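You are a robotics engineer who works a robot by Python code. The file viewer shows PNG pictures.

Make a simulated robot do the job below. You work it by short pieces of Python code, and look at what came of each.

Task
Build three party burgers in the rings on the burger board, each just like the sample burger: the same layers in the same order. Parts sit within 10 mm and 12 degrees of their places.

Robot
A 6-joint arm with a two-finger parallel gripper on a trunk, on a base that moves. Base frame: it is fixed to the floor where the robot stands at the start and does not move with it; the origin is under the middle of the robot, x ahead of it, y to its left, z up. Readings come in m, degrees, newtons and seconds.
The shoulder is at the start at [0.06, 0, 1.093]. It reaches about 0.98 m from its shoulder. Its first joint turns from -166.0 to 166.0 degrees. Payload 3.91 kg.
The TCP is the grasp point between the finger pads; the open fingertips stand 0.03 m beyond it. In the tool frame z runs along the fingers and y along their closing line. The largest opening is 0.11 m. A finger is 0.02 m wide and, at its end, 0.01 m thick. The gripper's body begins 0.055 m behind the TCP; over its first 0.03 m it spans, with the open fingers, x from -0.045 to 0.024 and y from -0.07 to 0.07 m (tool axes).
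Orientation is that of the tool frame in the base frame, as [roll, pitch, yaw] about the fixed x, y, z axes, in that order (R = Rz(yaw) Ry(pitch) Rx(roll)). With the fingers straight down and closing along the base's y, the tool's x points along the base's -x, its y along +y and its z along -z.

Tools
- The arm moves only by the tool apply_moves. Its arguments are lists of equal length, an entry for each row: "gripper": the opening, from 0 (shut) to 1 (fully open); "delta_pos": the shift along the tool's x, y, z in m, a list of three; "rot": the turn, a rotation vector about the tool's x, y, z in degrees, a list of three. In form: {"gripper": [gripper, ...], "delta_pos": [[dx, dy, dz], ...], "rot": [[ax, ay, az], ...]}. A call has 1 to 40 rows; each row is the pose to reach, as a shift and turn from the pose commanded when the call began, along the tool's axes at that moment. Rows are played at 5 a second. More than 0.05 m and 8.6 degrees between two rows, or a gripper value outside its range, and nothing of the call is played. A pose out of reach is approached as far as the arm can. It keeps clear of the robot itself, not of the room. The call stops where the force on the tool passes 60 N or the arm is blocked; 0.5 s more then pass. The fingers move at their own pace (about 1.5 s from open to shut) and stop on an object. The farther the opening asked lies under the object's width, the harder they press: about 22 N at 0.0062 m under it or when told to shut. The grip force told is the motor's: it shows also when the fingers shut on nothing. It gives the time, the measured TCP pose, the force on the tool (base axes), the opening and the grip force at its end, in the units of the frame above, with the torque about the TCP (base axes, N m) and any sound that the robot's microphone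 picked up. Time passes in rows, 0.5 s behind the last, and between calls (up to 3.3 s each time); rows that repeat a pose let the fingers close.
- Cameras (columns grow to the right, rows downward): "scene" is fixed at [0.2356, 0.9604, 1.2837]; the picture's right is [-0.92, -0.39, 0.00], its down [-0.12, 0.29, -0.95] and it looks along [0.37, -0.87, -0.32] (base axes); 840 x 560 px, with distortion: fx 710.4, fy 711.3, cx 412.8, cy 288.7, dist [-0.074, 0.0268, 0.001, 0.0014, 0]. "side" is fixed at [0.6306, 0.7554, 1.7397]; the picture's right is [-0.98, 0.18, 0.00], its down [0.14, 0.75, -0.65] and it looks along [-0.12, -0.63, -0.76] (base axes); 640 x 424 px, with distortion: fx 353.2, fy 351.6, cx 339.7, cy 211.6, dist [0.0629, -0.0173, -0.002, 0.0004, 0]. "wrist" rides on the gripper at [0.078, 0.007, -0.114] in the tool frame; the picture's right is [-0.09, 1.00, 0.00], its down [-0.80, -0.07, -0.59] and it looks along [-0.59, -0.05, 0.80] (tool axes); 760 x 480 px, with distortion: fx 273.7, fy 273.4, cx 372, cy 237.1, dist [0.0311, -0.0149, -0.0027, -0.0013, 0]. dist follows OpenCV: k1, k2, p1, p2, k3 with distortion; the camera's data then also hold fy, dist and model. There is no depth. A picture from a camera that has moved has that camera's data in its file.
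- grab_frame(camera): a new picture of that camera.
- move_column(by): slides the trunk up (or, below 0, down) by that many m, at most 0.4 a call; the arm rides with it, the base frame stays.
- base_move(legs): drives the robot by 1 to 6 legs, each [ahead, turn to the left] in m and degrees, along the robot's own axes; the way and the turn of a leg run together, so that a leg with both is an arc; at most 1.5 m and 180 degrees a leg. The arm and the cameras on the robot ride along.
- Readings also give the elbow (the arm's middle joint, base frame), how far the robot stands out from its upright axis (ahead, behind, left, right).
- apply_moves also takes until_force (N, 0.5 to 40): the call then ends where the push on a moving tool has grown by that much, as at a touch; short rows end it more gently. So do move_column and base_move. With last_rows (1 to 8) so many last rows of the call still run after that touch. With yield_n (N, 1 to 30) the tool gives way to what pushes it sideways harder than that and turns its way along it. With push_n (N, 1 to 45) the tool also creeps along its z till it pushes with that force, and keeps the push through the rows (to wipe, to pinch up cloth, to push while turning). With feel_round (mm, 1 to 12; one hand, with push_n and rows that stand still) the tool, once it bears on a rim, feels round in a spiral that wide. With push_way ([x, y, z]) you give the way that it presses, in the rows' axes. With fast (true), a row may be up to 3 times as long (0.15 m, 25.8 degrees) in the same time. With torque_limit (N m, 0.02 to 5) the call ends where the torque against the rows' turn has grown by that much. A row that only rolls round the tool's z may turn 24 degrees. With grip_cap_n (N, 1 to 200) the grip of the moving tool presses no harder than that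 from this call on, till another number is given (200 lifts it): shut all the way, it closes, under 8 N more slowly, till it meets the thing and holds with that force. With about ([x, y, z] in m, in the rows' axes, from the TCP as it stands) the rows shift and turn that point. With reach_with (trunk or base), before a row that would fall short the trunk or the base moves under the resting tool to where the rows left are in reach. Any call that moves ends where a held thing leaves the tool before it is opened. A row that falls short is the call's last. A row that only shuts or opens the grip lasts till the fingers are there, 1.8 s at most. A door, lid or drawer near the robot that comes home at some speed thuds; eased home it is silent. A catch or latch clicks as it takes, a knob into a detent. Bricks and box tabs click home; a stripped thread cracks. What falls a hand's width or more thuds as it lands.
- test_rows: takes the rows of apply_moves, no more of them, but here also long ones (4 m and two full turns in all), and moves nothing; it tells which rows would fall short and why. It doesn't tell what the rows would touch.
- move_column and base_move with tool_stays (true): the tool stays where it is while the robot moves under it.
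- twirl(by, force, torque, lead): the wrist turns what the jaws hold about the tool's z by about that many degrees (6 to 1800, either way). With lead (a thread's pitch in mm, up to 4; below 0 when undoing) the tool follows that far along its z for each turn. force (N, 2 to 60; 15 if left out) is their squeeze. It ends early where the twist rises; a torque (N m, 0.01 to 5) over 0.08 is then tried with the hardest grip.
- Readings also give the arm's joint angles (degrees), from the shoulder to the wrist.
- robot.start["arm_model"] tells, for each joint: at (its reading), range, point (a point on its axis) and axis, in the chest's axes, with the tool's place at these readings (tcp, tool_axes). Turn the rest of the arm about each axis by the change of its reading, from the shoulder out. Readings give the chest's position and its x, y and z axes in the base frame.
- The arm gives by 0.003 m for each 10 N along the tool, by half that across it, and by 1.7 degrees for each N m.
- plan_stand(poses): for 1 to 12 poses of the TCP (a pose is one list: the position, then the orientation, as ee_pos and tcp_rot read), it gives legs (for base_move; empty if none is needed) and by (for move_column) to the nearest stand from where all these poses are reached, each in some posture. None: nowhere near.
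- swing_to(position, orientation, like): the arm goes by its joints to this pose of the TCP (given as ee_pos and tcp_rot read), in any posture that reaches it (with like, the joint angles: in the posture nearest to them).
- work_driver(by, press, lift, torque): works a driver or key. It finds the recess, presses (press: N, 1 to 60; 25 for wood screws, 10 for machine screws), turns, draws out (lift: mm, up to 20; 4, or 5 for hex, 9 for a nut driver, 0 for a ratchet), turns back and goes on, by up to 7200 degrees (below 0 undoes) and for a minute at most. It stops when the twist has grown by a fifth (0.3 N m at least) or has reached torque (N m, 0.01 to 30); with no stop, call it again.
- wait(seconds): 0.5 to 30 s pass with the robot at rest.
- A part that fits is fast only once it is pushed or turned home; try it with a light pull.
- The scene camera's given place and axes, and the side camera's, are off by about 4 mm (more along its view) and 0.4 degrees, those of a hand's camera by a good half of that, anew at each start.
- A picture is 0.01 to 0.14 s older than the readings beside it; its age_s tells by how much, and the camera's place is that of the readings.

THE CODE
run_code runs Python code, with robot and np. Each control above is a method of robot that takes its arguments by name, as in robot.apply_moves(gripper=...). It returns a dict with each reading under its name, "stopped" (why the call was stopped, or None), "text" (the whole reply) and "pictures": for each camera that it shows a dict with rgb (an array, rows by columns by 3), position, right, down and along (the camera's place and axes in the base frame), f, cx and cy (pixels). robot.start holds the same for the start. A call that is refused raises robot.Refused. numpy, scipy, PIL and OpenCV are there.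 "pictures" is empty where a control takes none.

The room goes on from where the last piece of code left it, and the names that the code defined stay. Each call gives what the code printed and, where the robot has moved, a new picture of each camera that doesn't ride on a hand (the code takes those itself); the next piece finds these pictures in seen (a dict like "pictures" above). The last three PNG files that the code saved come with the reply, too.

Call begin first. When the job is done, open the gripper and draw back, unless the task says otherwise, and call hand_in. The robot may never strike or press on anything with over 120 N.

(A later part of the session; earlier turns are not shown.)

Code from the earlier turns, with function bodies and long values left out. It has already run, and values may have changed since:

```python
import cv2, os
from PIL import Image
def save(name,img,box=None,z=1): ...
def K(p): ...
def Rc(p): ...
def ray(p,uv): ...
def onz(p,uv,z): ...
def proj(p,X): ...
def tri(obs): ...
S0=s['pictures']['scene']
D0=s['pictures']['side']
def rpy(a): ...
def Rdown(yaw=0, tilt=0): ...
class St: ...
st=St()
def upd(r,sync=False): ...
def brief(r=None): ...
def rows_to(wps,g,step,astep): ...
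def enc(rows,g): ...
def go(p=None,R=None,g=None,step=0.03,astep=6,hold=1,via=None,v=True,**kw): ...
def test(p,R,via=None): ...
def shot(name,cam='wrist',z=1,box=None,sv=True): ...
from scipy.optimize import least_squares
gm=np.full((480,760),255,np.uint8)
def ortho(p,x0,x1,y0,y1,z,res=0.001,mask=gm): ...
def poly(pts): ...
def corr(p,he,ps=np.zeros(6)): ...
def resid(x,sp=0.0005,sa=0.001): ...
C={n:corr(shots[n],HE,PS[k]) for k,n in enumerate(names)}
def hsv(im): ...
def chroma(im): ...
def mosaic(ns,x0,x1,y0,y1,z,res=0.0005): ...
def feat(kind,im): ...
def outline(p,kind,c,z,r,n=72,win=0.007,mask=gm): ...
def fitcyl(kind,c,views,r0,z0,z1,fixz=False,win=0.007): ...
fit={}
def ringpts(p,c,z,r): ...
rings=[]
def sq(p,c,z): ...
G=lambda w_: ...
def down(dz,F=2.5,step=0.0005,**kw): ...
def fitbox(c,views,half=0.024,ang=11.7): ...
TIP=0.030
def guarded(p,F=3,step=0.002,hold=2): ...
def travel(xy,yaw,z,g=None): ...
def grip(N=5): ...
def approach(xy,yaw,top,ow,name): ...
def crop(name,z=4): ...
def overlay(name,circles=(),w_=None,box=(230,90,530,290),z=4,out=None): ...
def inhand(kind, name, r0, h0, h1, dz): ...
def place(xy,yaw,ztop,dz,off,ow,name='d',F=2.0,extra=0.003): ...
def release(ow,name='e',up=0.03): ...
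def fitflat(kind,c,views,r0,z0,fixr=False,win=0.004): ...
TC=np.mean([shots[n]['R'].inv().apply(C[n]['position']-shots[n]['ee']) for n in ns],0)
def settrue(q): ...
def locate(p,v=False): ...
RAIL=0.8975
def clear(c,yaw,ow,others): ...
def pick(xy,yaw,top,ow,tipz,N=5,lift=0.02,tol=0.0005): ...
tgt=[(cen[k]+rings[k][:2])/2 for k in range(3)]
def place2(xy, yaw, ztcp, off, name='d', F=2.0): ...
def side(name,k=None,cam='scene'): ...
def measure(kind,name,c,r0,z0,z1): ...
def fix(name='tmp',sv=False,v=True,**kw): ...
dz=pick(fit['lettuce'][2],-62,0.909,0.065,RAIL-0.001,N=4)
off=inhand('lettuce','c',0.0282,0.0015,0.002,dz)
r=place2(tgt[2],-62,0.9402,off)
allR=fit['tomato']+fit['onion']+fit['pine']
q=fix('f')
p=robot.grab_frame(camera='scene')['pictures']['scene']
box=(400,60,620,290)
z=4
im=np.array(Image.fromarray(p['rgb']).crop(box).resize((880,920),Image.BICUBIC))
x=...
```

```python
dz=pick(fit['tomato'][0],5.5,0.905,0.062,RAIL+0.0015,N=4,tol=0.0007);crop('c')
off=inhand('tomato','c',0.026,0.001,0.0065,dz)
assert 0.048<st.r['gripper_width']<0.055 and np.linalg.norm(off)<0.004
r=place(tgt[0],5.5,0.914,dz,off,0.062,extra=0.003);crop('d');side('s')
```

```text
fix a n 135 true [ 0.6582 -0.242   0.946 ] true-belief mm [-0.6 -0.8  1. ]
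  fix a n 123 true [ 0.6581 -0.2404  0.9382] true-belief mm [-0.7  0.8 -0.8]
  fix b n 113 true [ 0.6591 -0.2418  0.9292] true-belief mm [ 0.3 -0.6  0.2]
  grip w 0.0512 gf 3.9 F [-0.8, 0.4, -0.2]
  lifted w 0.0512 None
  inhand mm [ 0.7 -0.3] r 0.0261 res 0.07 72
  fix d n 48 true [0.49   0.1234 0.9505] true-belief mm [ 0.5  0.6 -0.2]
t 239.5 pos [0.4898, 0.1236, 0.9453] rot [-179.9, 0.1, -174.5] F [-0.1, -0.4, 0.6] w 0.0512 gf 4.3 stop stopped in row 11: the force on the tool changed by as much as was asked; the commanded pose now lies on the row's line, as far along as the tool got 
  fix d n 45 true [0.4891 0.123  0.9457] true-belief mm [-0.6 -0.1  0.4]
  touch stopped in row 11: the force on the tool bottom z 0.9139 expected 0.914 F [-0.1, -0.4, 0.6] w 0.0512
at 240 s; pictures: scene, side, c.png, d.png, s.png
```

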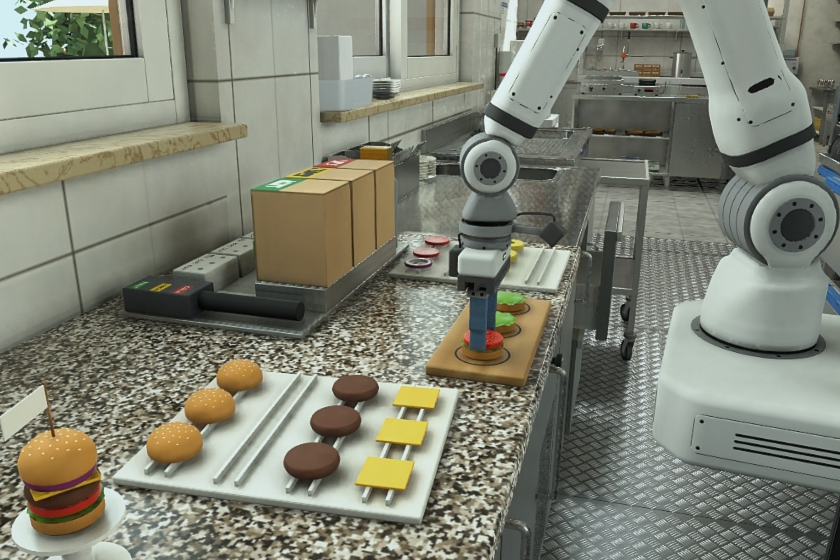

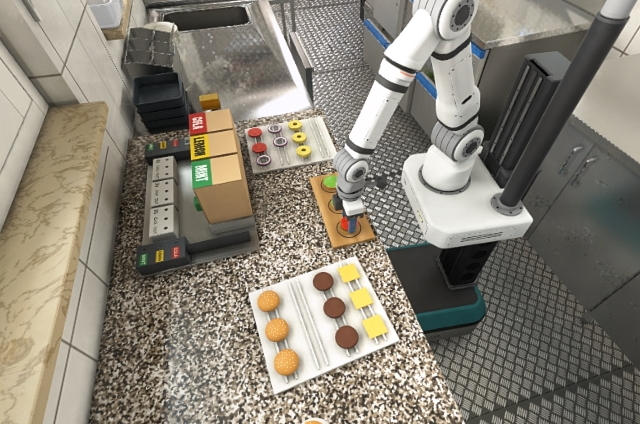

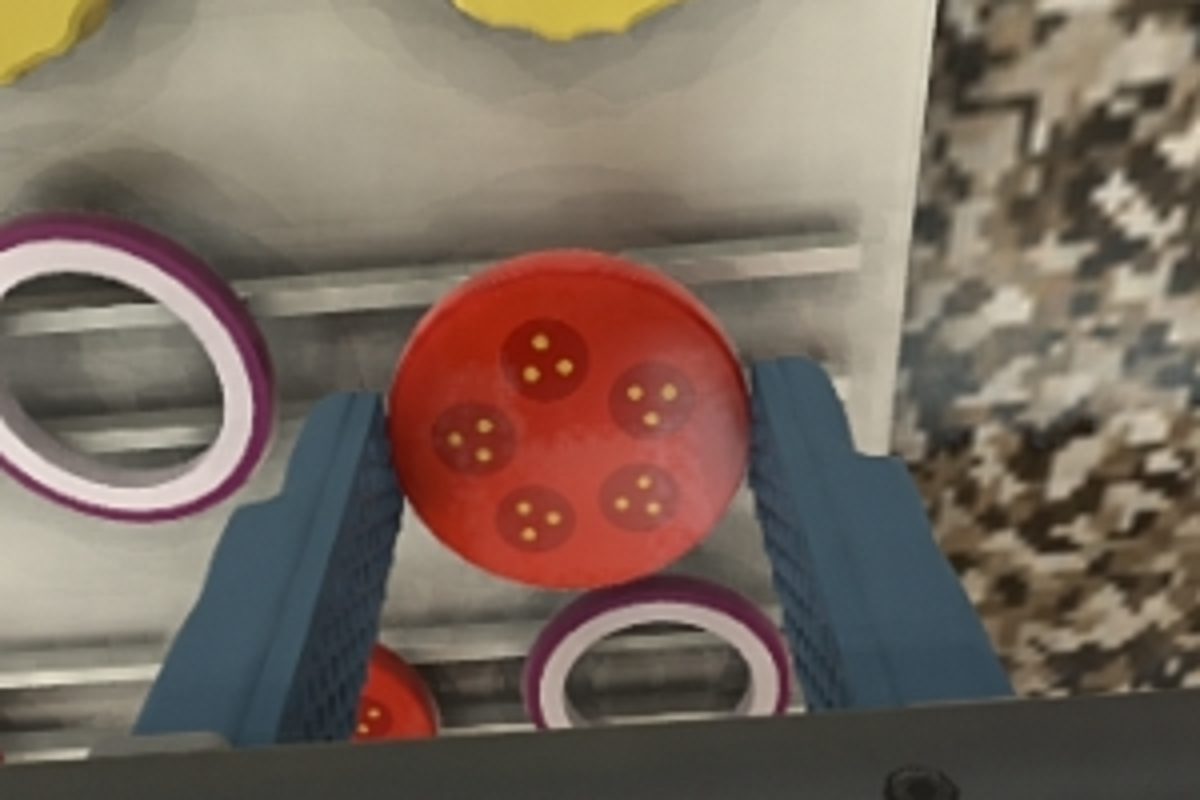

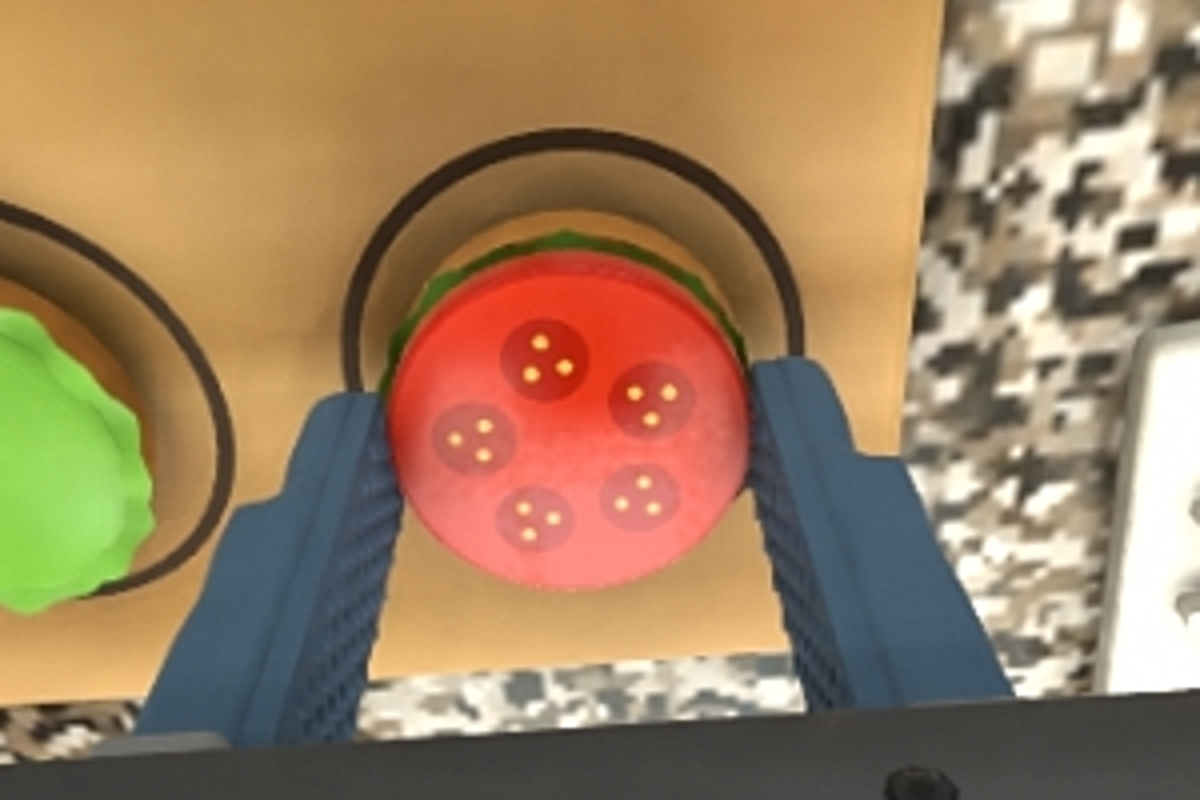

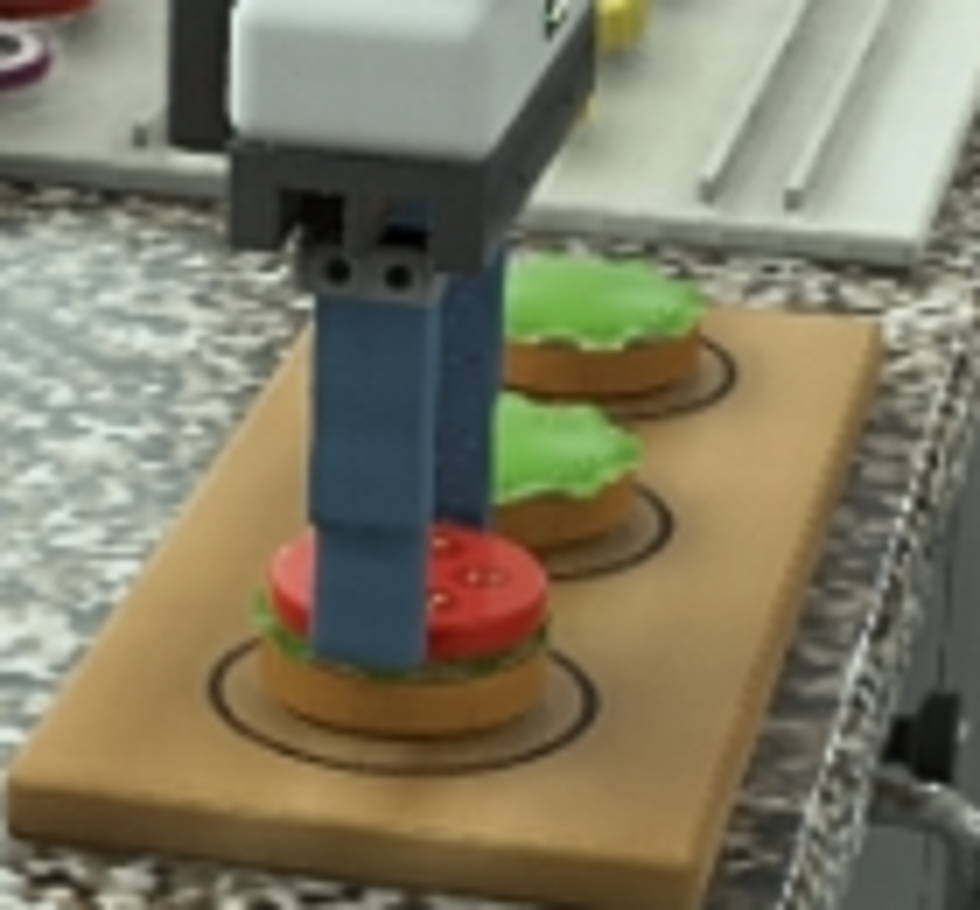

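```python
release(0.062,'e',up=0.05)
x=measure('tomato','e',tgt[0],0.026,0.915,0.9205);print('placed err mm',np.round((x[:2]-rings[0][:2])*1000,1),x[2])
c=fit['tomato'][1]
travel(c[:2]-[0.04,0.004],5.5,0.96,g=G(0.061));fix('a')
r=go([c[0],c[1],0.95],step=0.004,hold=2,until_force=3);fix('a')
overlay('a',[(c[0],c[1],0.026,0.9045)],0.061)
p=robot.grab_frame(camera='scene')['pictures']['scene'];save('s.png',p['rgb'],(350,110,520,290),5)
p=robot.grab_frame(camera='side')['pictures']['side'];save('t.png',p['rgb'],(190,50,330,190),6)
```

```text
released w 0.0616
placed err mm [-0.3 -0.5] 0.026118731905982635
  fix a n 99 true [ 0.6972 -0.2994  0.9609] true-belief mm [-0.9 -0.5  0.9]
t 251.5 pos [0.7405, -0.2937, 0.9499] rot [-179.9, 0.0, -174.5] F [-0.2, 0.3, 0.3] w 0.0616 gf 0.1 stop None 
  fix a n 47 true [ 0.7391 -0.2944  0.9488] true-belief mm [ 1.   0.5 -1.2]
at 252 s; pictures: scene, side, a.png, s.png, t.png
```

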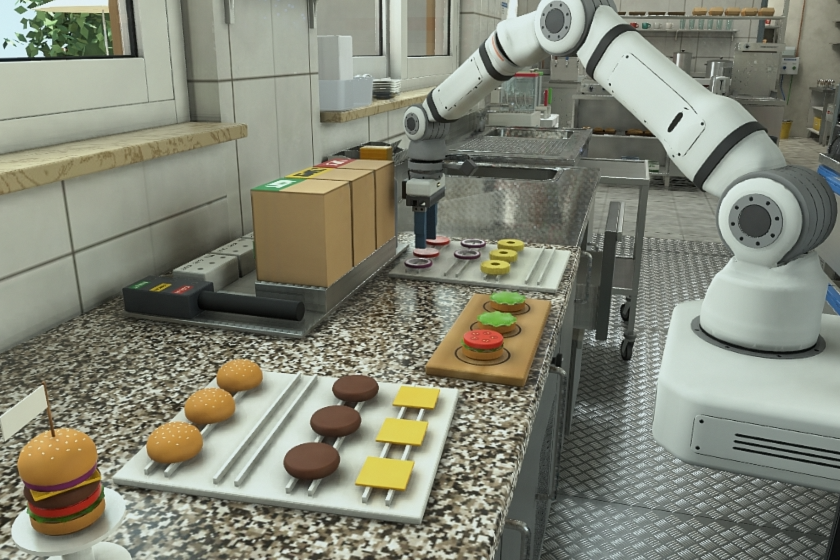

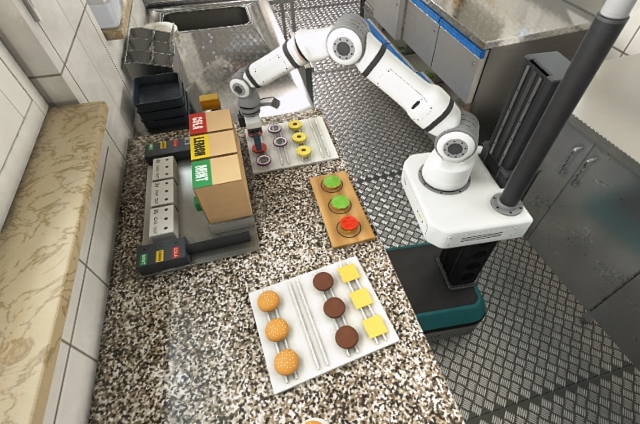

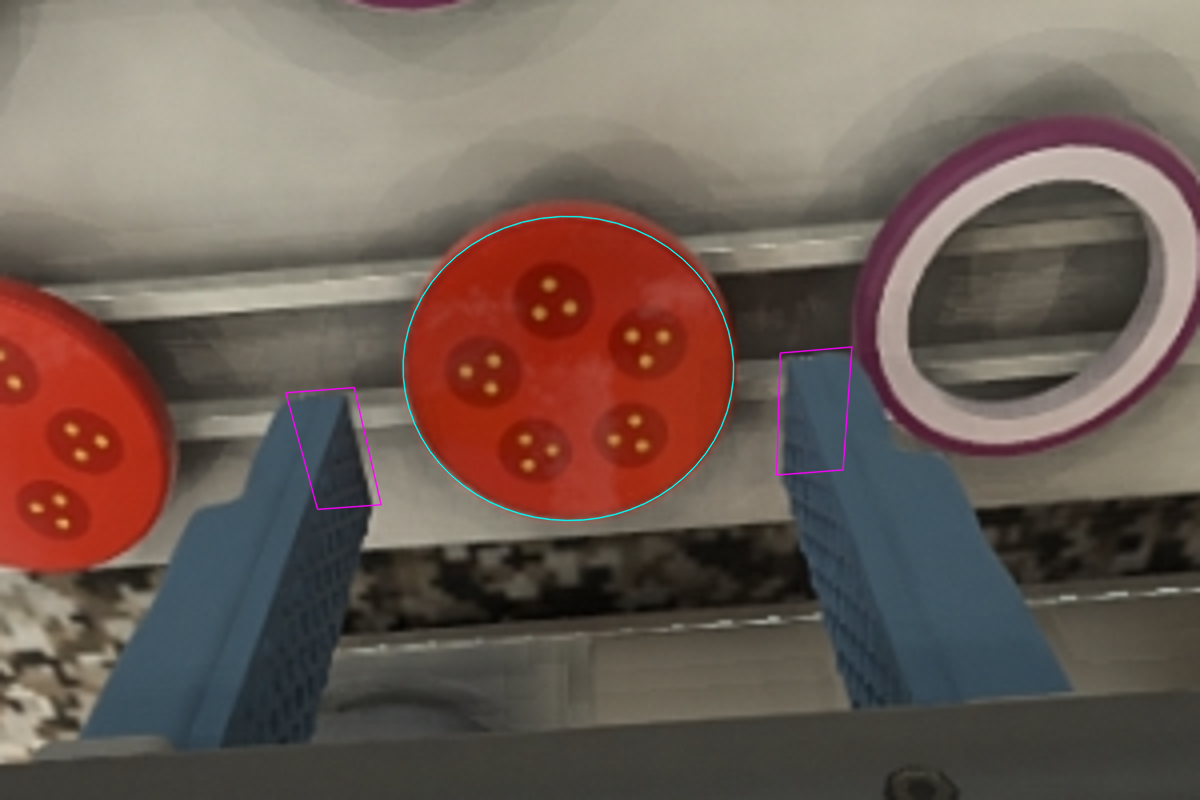

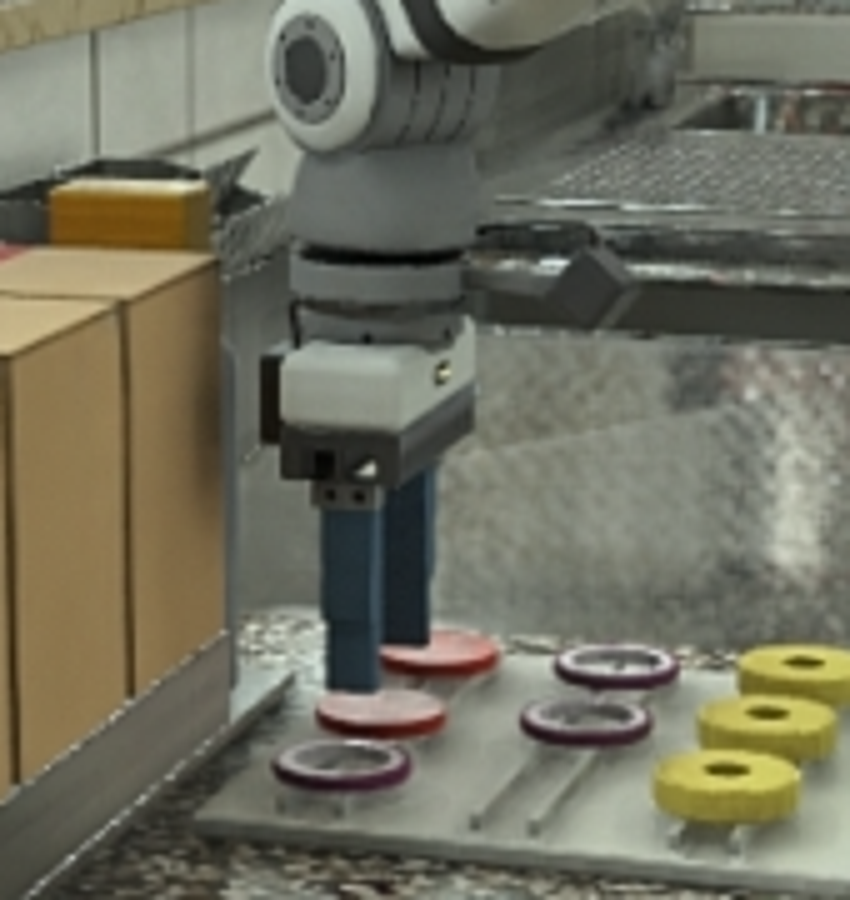

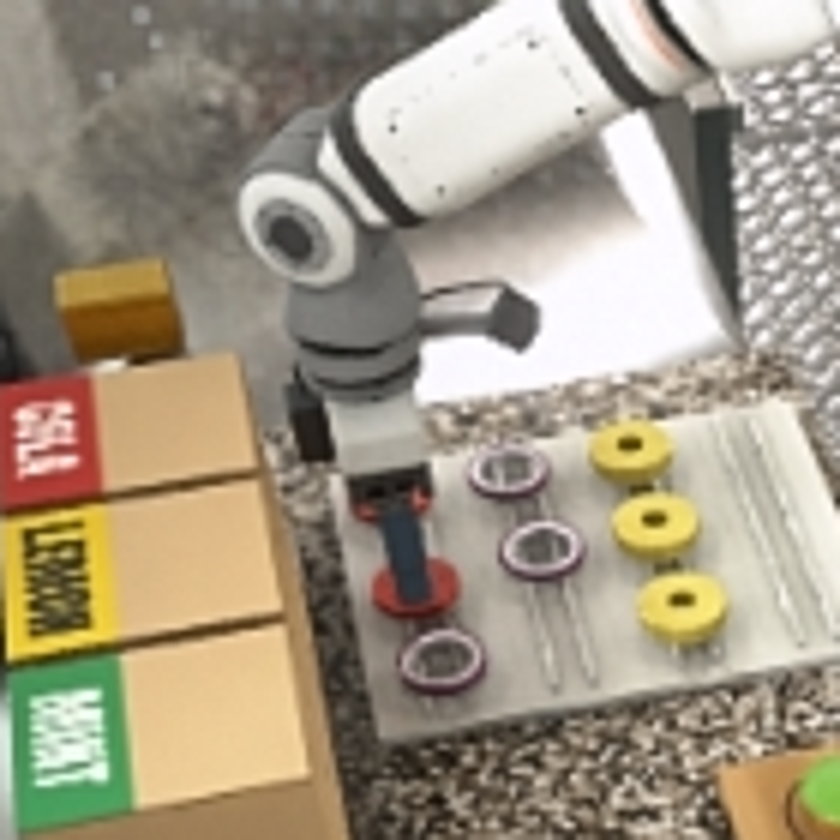

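```python
print('tomato2',measure('tomato','a',fit['tomato'][2],0.026,0.8985,0.904),'onion0',measure('onion','a',fit['onion'][0],0.026,0.8985,0.904))
def pick_here(xy,tipz,N=4,lift=0.02,tol=0.0007):
    go([xy[0],xy[1],0.94],step=0.003,hold=2,v=False);fix('a')
    for it in range(3):
        r=guarded([xy[0],xy[1],tipz+TIP])
        if r['stopped']: raise RuntimeError('touched on the way down')
        q=fix('b');zg=q['true'][2]
        if abs(zg-tipz-TIP)<tol: break
    r=grip(N)
    r=go(st.p+[0,0,lift],step=0.005,hold=2,v=False);print('  lifted w',r['gripper_width'],r['stopped'])
    fix('c',v=False)
    return zg-RAIL
dz=pick_here(c,RAIL+0.0015);crop('c')
off=inhand('tomato','c',0.026,0.001,0.0065,dz)
assert 0.048<st.r['gripper_width']<0.055 and np.linalg.norm(off)<0.004
go(st.p+[-0.04,-0.004,0.03],step=0.01,hold=0,v=False)
r=place(tgt[1],5.5,0.914,dz,off,0.062,extra=0.002)
assert r['stopped']
release(0.062,'e',up=0.05);crop('e')
x=measure('tomato','e',tgt[1],0.026,0.915,0.9205);print('placed err mm',np.round((x[:2]-rings[1][:2])*1000,1),x[2])
```

```text
tomato2 [ 0.7505 -0.3873  0.0261] onion0 [ 0.7254 -0.2246  0.0258]
  fix a n 42 true [ 0.7377 -0.2955  0.9401] true-belief mm [-0.3 -0.6  0.1]
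  fix b n 33 true [ 0.7382 -0.2951  0.9297] true-belief mm [ 0.2 -0.2  0.7]
  fix b n 31 true [ 0.7386 -0.295   0.9282] true-belief mm [ 0.6 -0.1 -0.8]
  fix b n 34 true [ 0.7373 -0.2946  0.9287] true-belief mm [-0.7  0.3 -0.3]
  grip w 0.0519 gf 4.0 F [-0.8, -0.1, 0.1]
  lifted w 0.0519 None
  inhand mm [-1.1 -0.2] r 0.026 res 0.08 72
  fix d n 45 true [0.4982 0.0279 0.9494] true-belief mm [ 0.6  0.  -0.8]
t 269.5 pos [0.4986, 0.0273, 0.9452] rot [-179.9, 0.0, -174.5] F [0.0, 0.5, 0.9] w 0.0519 gf 3.8 stop stopped in row 8: the force on the tool changed by as much as was asked; the commanded pose now lies on the row's line, as far along as the tool got 
  fix d n 43 true [0.4978 0.0275 0.9457] true-belief mm [ 0.  -0.3  0.5]
  touch stopped in row 8: the force on the tool  bottom z 0.9145 expected 0.914 F [0.0, 0.5, 0.9] w 0.0519
  released w 0.0619
placed err mm [ 0.4 -1.3] 0.02616009420229568
at 273 s; pictures: scene, side, c.png, e.png
```

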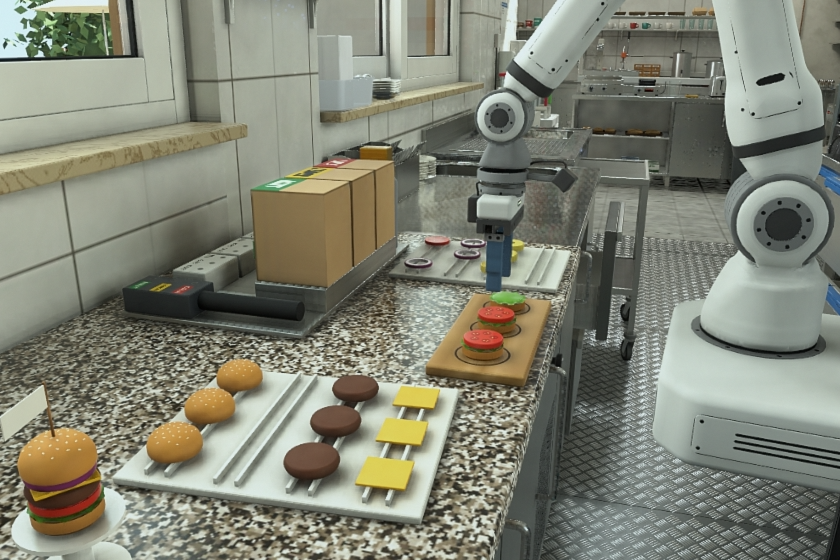

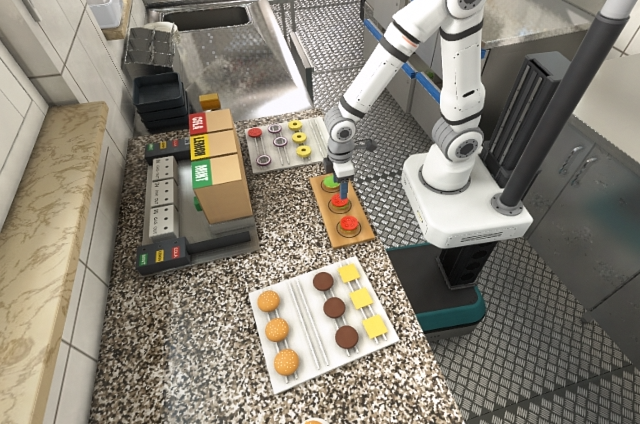

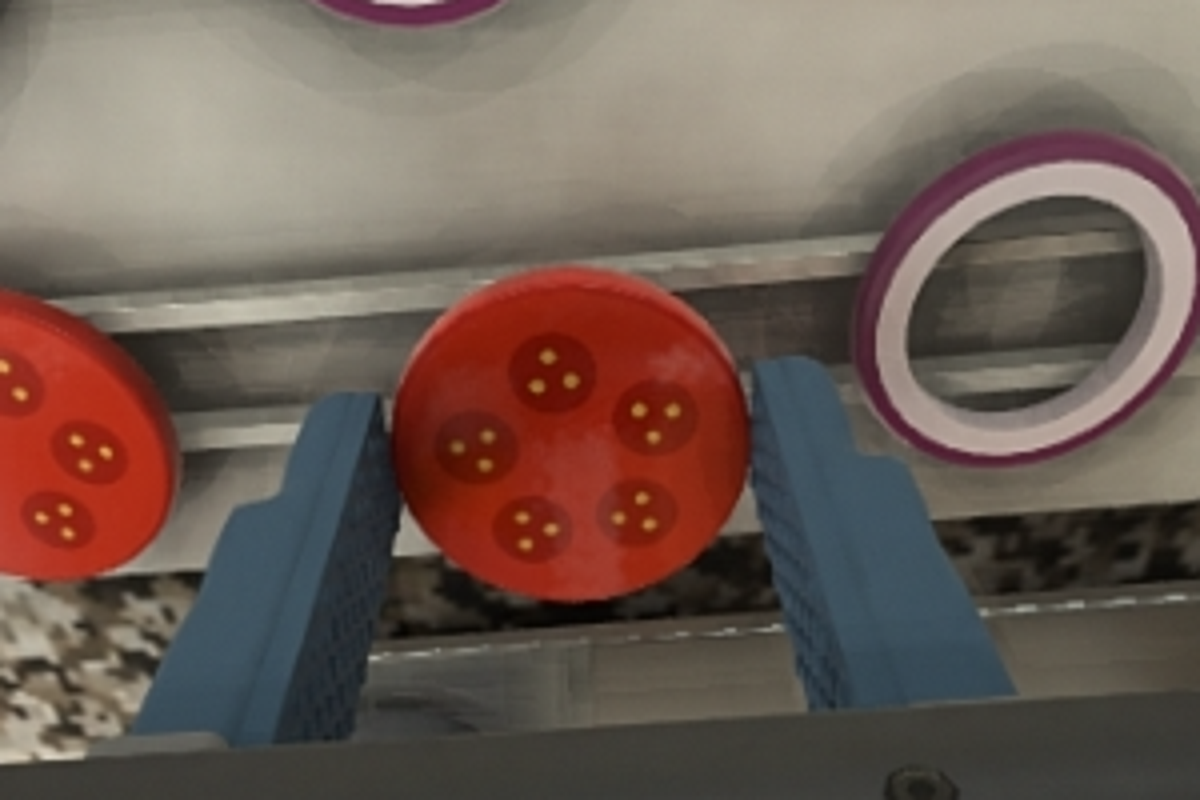

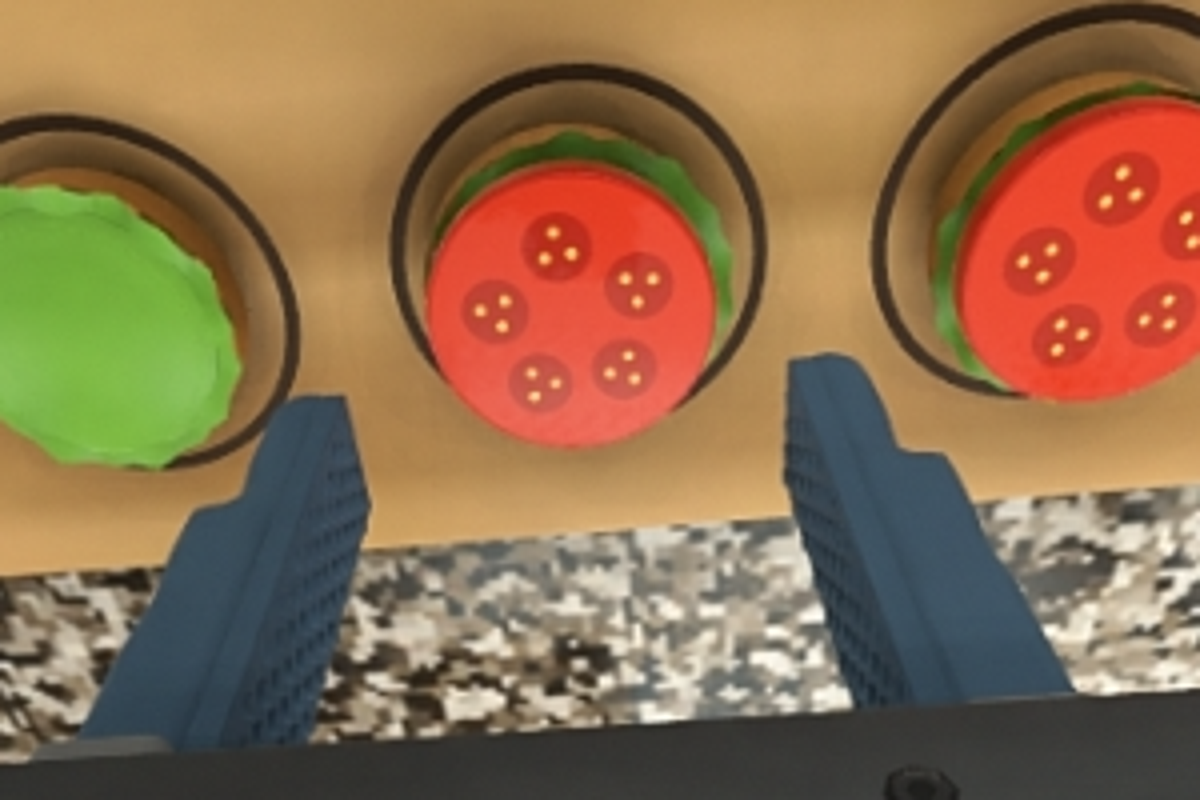

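```python
print('cylinder foot',onz(C['R2'],[(106,108),(60,52)],0.885))
c=np.array([0.7505,-0.3873,0.026])
travel(c[:2]-[0.04,0.004],5.5,0.96,g=G(0.062));fix('a')
r=go([c[0],c[1],0.95],step=0.004,hold=2,until_force=3);assert not r['stopped'];fix('a')
dz=pick_here(c,RAIL+0.0015);crop('c')
off=inhand('tomato','c',0.026,0.001,0.0065,dz)
assert 0.048<st.r['gripper_width']<0.055 and np.linalg.norm(off)<0.004
go(st.p+[-0.04,-0.004,0.03],step=0.01,hold=0,v=False)
r=place(tgt[2],5.5,0.914,dz,off,0.062,extra=0.002)
assert r['stopped']
release(0.062,'e',up=0.05);crop('e')
x=measure('tomato','e',tgt[2],0.026,0.915,0.9205);print('placed err mm',np.round((x[:2]-rings[2][:2])*1000,1),x[2])
```

```text
cylinder foot [[ 0.827  -0.3159  0.885 ]
 [ 0.842  -0.3593  0.885 ]]
  fix a n 9 true [ 0.7093 -0.3915  0.9615] true-belief mm [-1.2 -0.2  1.5]
t 281.2 pos [0.7501, -0.388, 0.9477] rot [-179.9, 0.0, -174.5] F [1.0, 0.2, -0.1] w 0.0619 gf 0.1 stop None 
  fix a n 0 true [ 0.7507 -0.3877  0.9491] true-belief mm [ 0.2 -0.4 -0.9]
  fix a n 0 true [ 0.7511 -0.3867  0.9403] true-belief mm [0.6 0.6 0.3]
  fix b n 0 true [ 0.7508 -0.3874  0.9291] true-belief mm [ 0.3 -0.1  0.1]
  grip w 0.0517 gf 4.8 F [0.3, -0.1, 0.5]
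  lifted w 0.0517 None
  inhand mm [-1.4 -0.2] r 0.0261 res 0.09 72
  fix d n 49 true [ 0.5072 -0.0656  0.9509] true-belief mm [ 0.2 -0.3  0.3]
t 298.8 pos [0.5076, -0.0649, 0.9471] rot [-179.9, 0.0, -174.5] F [0.1, 0.0, 1.8] w 0.0517 gf 4.3 stop stopped in row 12: the force on the tool changed by as much as was asked; the commanded pose now lies on the row's line, as far along as the tool got 
  fix d n 49 true [ 0.5077 -0.0656  0.9452] true-belief mm [ 0.6 -0.2 -1.9]
  touch stopped in row 12: the force on the tool bottom z 0.9136 expected 0.914 F [0.1, 0.0, 1.8] w 0.0517
  released w 0.0616
placed err mm [0.2 0.2] 0.026113714127499556
at 302 s; pictures: scene, side, c.png, e.png
```

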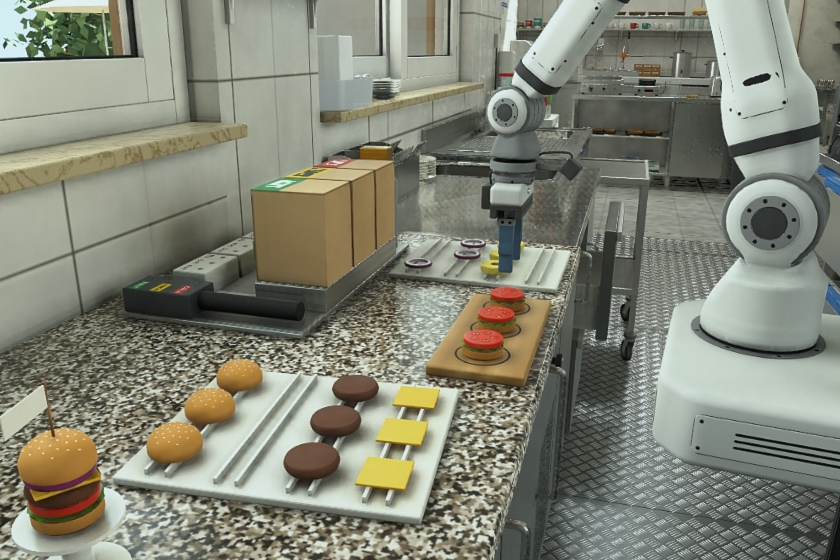

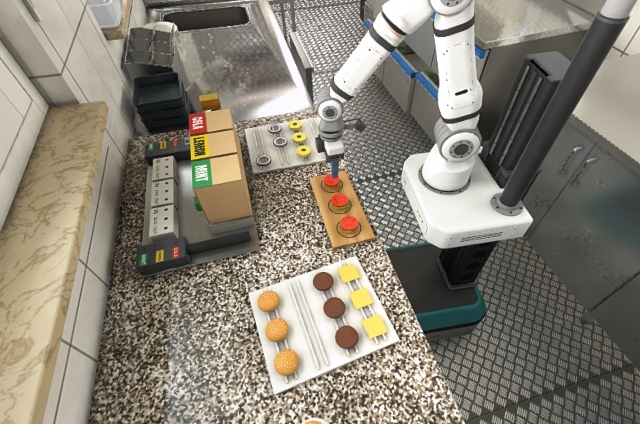

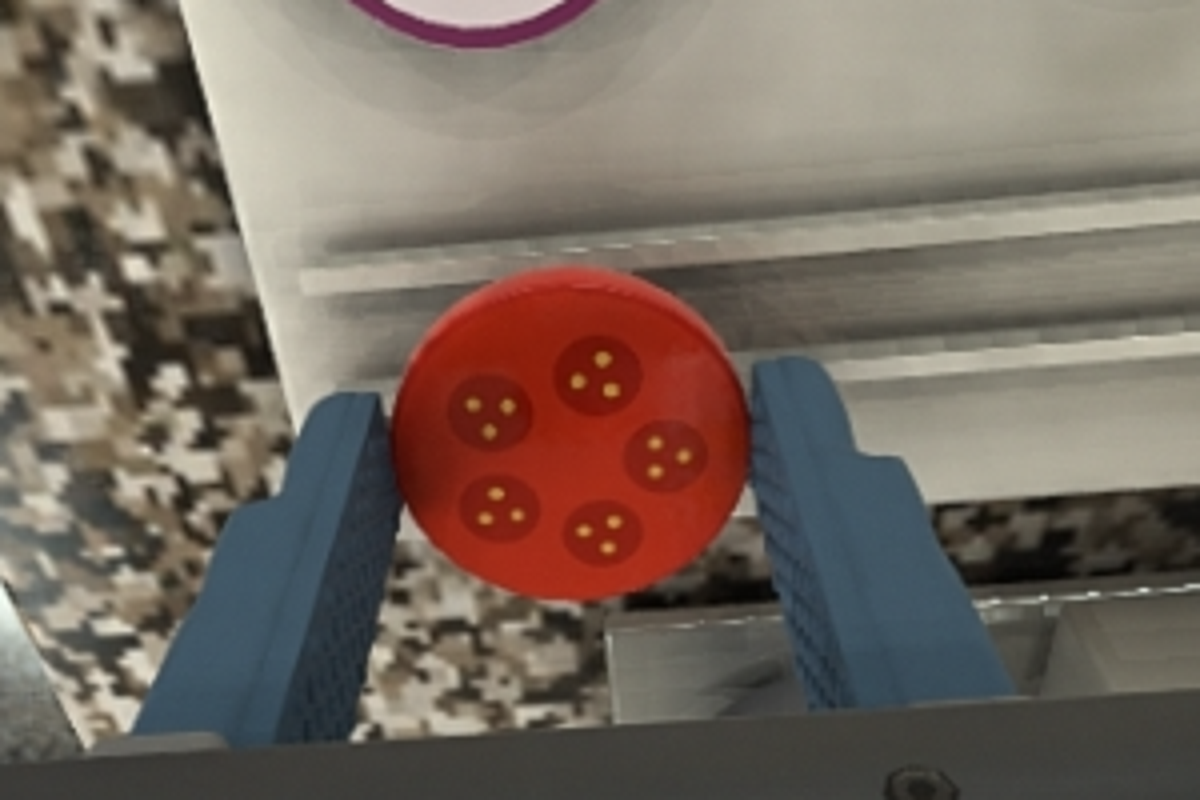

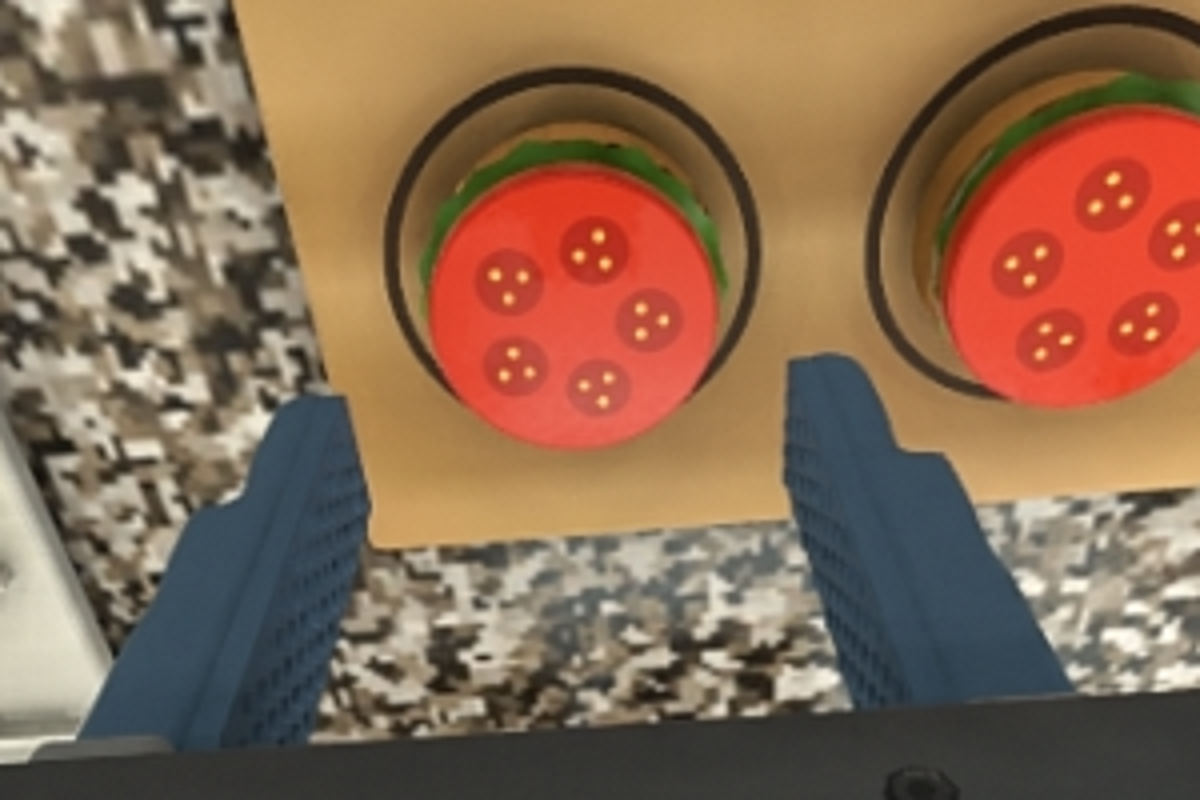

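```python
def do_patty(i,k,rel=True):
    dz=pick(fit['patty'][i],11.7,0.910,0.066,RAIL+0.0015,N=5,tol=0.001);crop('c')
    off=inhand('patty','c',0.0272,0.0035,0.0075,dz)
    assert 0.05<st.r['gripper_width']<0.057 and np.linalg.norm(off)<0.004
    r=place(tgt[k],8,0.921,dz,off,0.066,extra=0.003)
    assert r['stopped']
    release(0.066,'e',up=0.05);crop('e')
    x=measure('patty','e',tgt[k],0.0272,0.9245,0.9285);print('placed err mm',np.round((x[:2]-rings[k][:2])*1000,1),x[2])
do_patty(0,2);side('s')
```

```text
fix a n 174 true [0.5921 0.2921 0.9502] true-belief mm [-0.9  0.1  0.2]
  fix a n 169 true [0.5934 0.2921 0.9441] true-belief mm [0.4 0.  0.1]
  fix b n 146 true [0.5926 0.2918 0.9288] true-belief mm [-0.3 -0.2 -0.2]
  grip w 0.0551 gf 3.4 F [-0.4, -0.4, 0.8]
  lifted w 0.0551 None
  inhand mm [-0.3 -0.3] r 0.0276 res 0.15 72
  fix d n 42 true [ 0.5082 -0.0654  0.9562] true-belief mm [ 0.2 -0.2 -1.1]
t 322.4 pos [0.5089, -0.0643, 0.9519] rot [180.0, 0.1, -171.9] F [-0.7, 0.1, 0.7] w 0.0551 gf 2.8 stop stopped in row 9: the force on the tool changed by as much as was asked; the commanded pose now lies on the row's line, as far along as the tool got 
  fix d n 44 true [ 0.5079 -0.065   0.9515] true-belief mm [-0.2  0.2 -0.4]
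  touch stopped in row 9: the force on the tool  bottom z 0.9202 expected 0.921 F [-0.7, 0.1, 0.7] w 0.0551
  released w 0.0664
placed err mm [-1.8  0.5] 0.027061705747924356
at 326 s; pictures: scene, side, c.png, e.png, s.png
```

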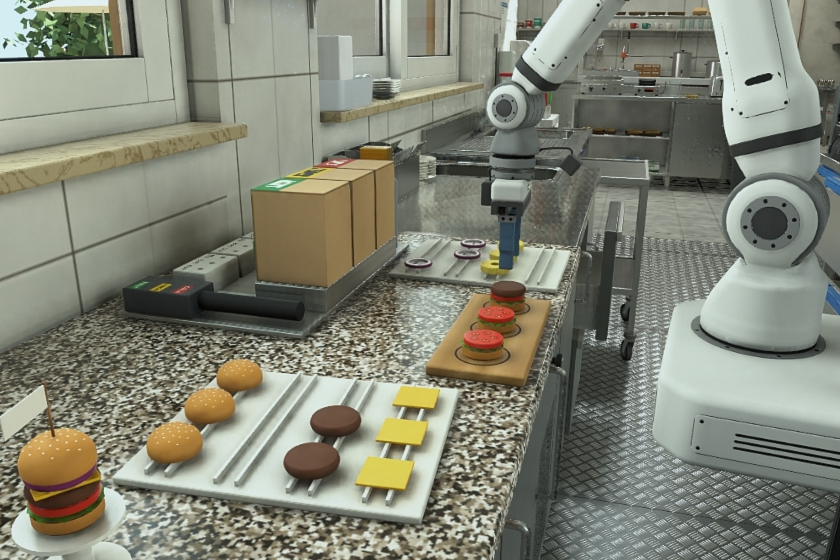

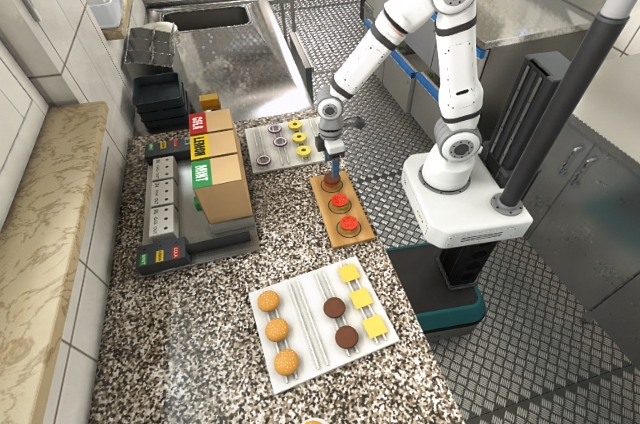

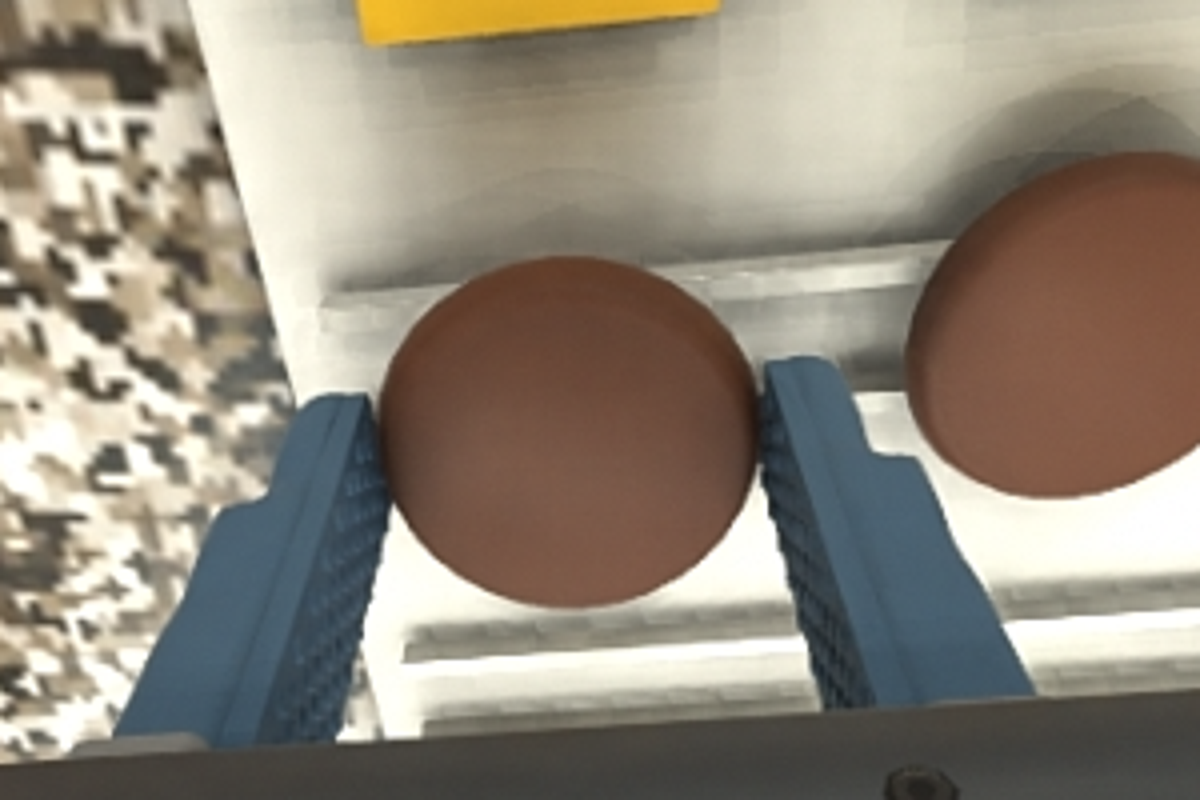

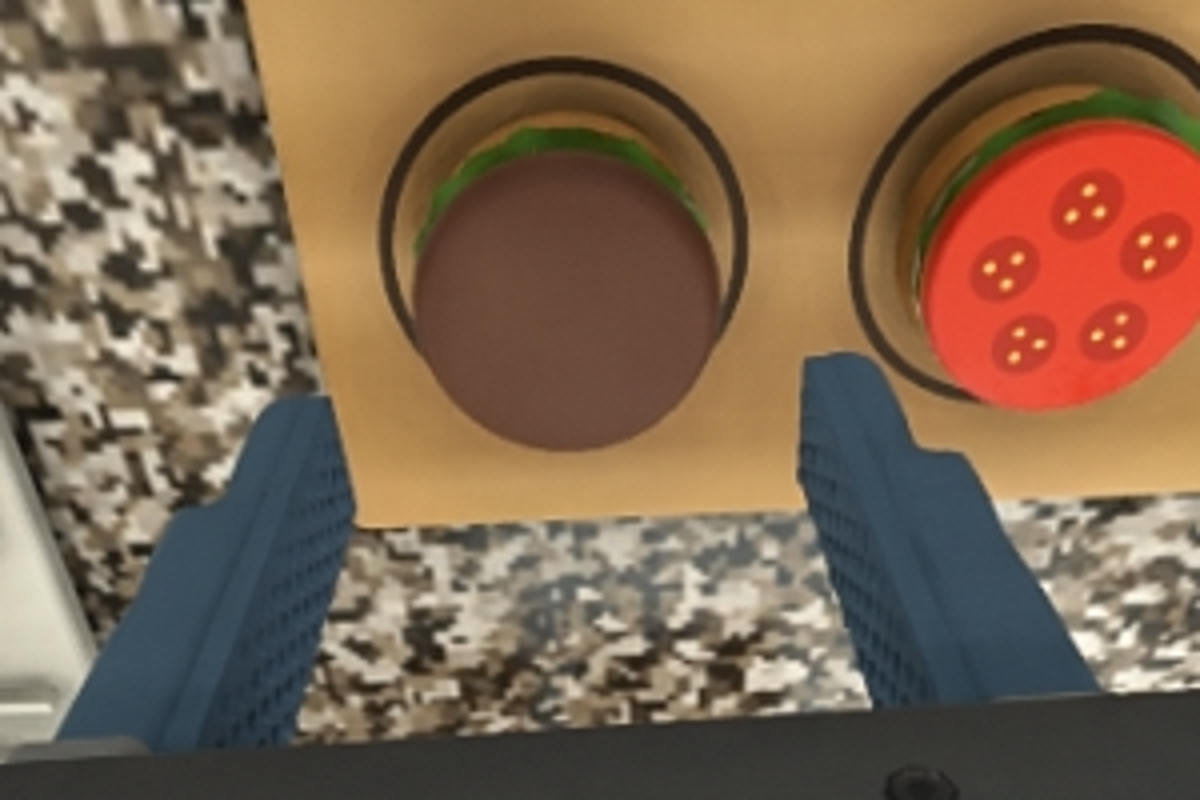

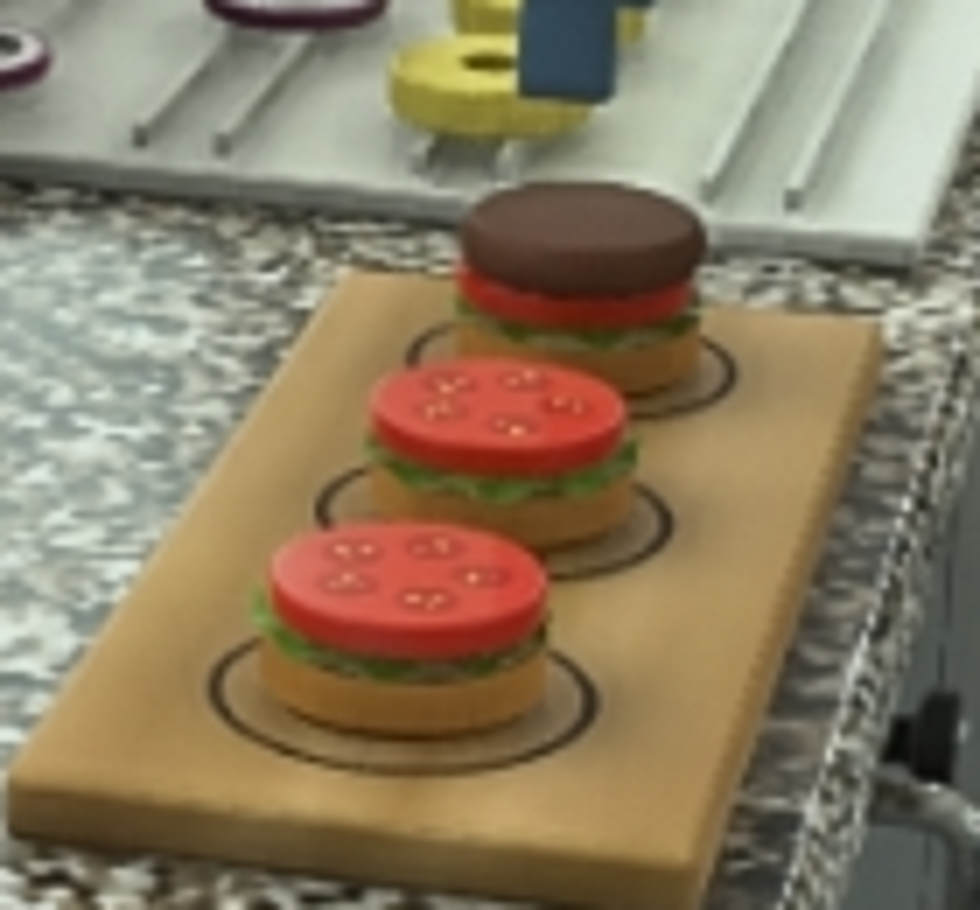

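```python
do_patty(1,1);do_patty(2,0);side('s')
```

```text
fix a n 190 true [0.5755 0.3698 0.9502] true-belief mm [-1.1 -0.8  0.2]
  fix a n 179 true [0.5769 0.3711 0.9444] true-belief mm [0.3 0.6 0.4]
  fix b n 154 true [0.5768 0.37   0.9287] true-belief mm [ 0.2 -0.6 -0.3]
  grip w 0.055 gf 5.4 F [-0.1, 0.1, 0.6]
  lifted w 0.055 None
  inhand mm [ 0.  -0.4] r 0.0276 res 0.19 72
  fix d n 49 true [0.499  0.0277 0.9568] true-belief mm [ 0.3 -0.5 -0.4]
t 346.4 pos [0.4989, 0.0288, 0.9525] rot [-179.8, -0.2, -171.9] F [0.1, -0.9, 0.6] w 0.055 gf 5.6 stop stopped in row 11: the force on the tool changed by as much as was asked; the commanded pose now lies on the row's line, as far along as the tool got 
  fix d n 49 true [0.4992 0.0284 0.9516] true-belief mm [ 0.4  0.4 -0.9]
  touch stopped in row 11: the force on the tool bottom z 0.9204 expected 0.921 F [0.1, -0.9, 0.6] w 0.055
  released w 0.0661
placed err mm [-1.  -1.5] 0.027887382439306888
  fix a n 175 true [0.559  0.4503 0.9486] true-belief mm [-1.1  1.4 -1.4]
  fix a n 165 true [0.5612 0.4482 0.9444] true-belief mm [ 1.1 -0.8  0.4]
  fix b n 137 true [0.5597 0.4489 0.9285] true-belief mm [-0.4 -0.  -0.5]
  grip w 0.055 gf 5.6 F [-0.7, 0.6, 0.3]
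  lifted w 0.055 None
  inhand mm [-0.4 -0.2] r 0.0275 res 0.15 72
  fix d n 53 true [0.4884 0.1234 0.957 ] true-belief mm [0.  0.7 0. ]
t 370.1 pos [0.489, 0.1228, 0.952] rot [180.0, -0.3, -171.7] F [-0.7, 0.1, 1.2] w 0.055 gf 5.5 stop stopped in row 10: the force on the tool changed by as much as was asked; the commanded pose now lies on the row's line, as far along as the tool got 
  fix d n 52 true [0.4892 0.123  0.9518] true-belief mm [ 0.8  0.1 -0.2]
  touch stopped in row 10: the force on the tool bottom z 0.9208 expected 0.921 F [-0.7, 0.1, 1.2] w 0.055
  released w 0.066
placed err mm [-2.5 -0.5] 0.026924347398924086
at 373 s; pictures: scene, side, c.png, e.png, s.png
```

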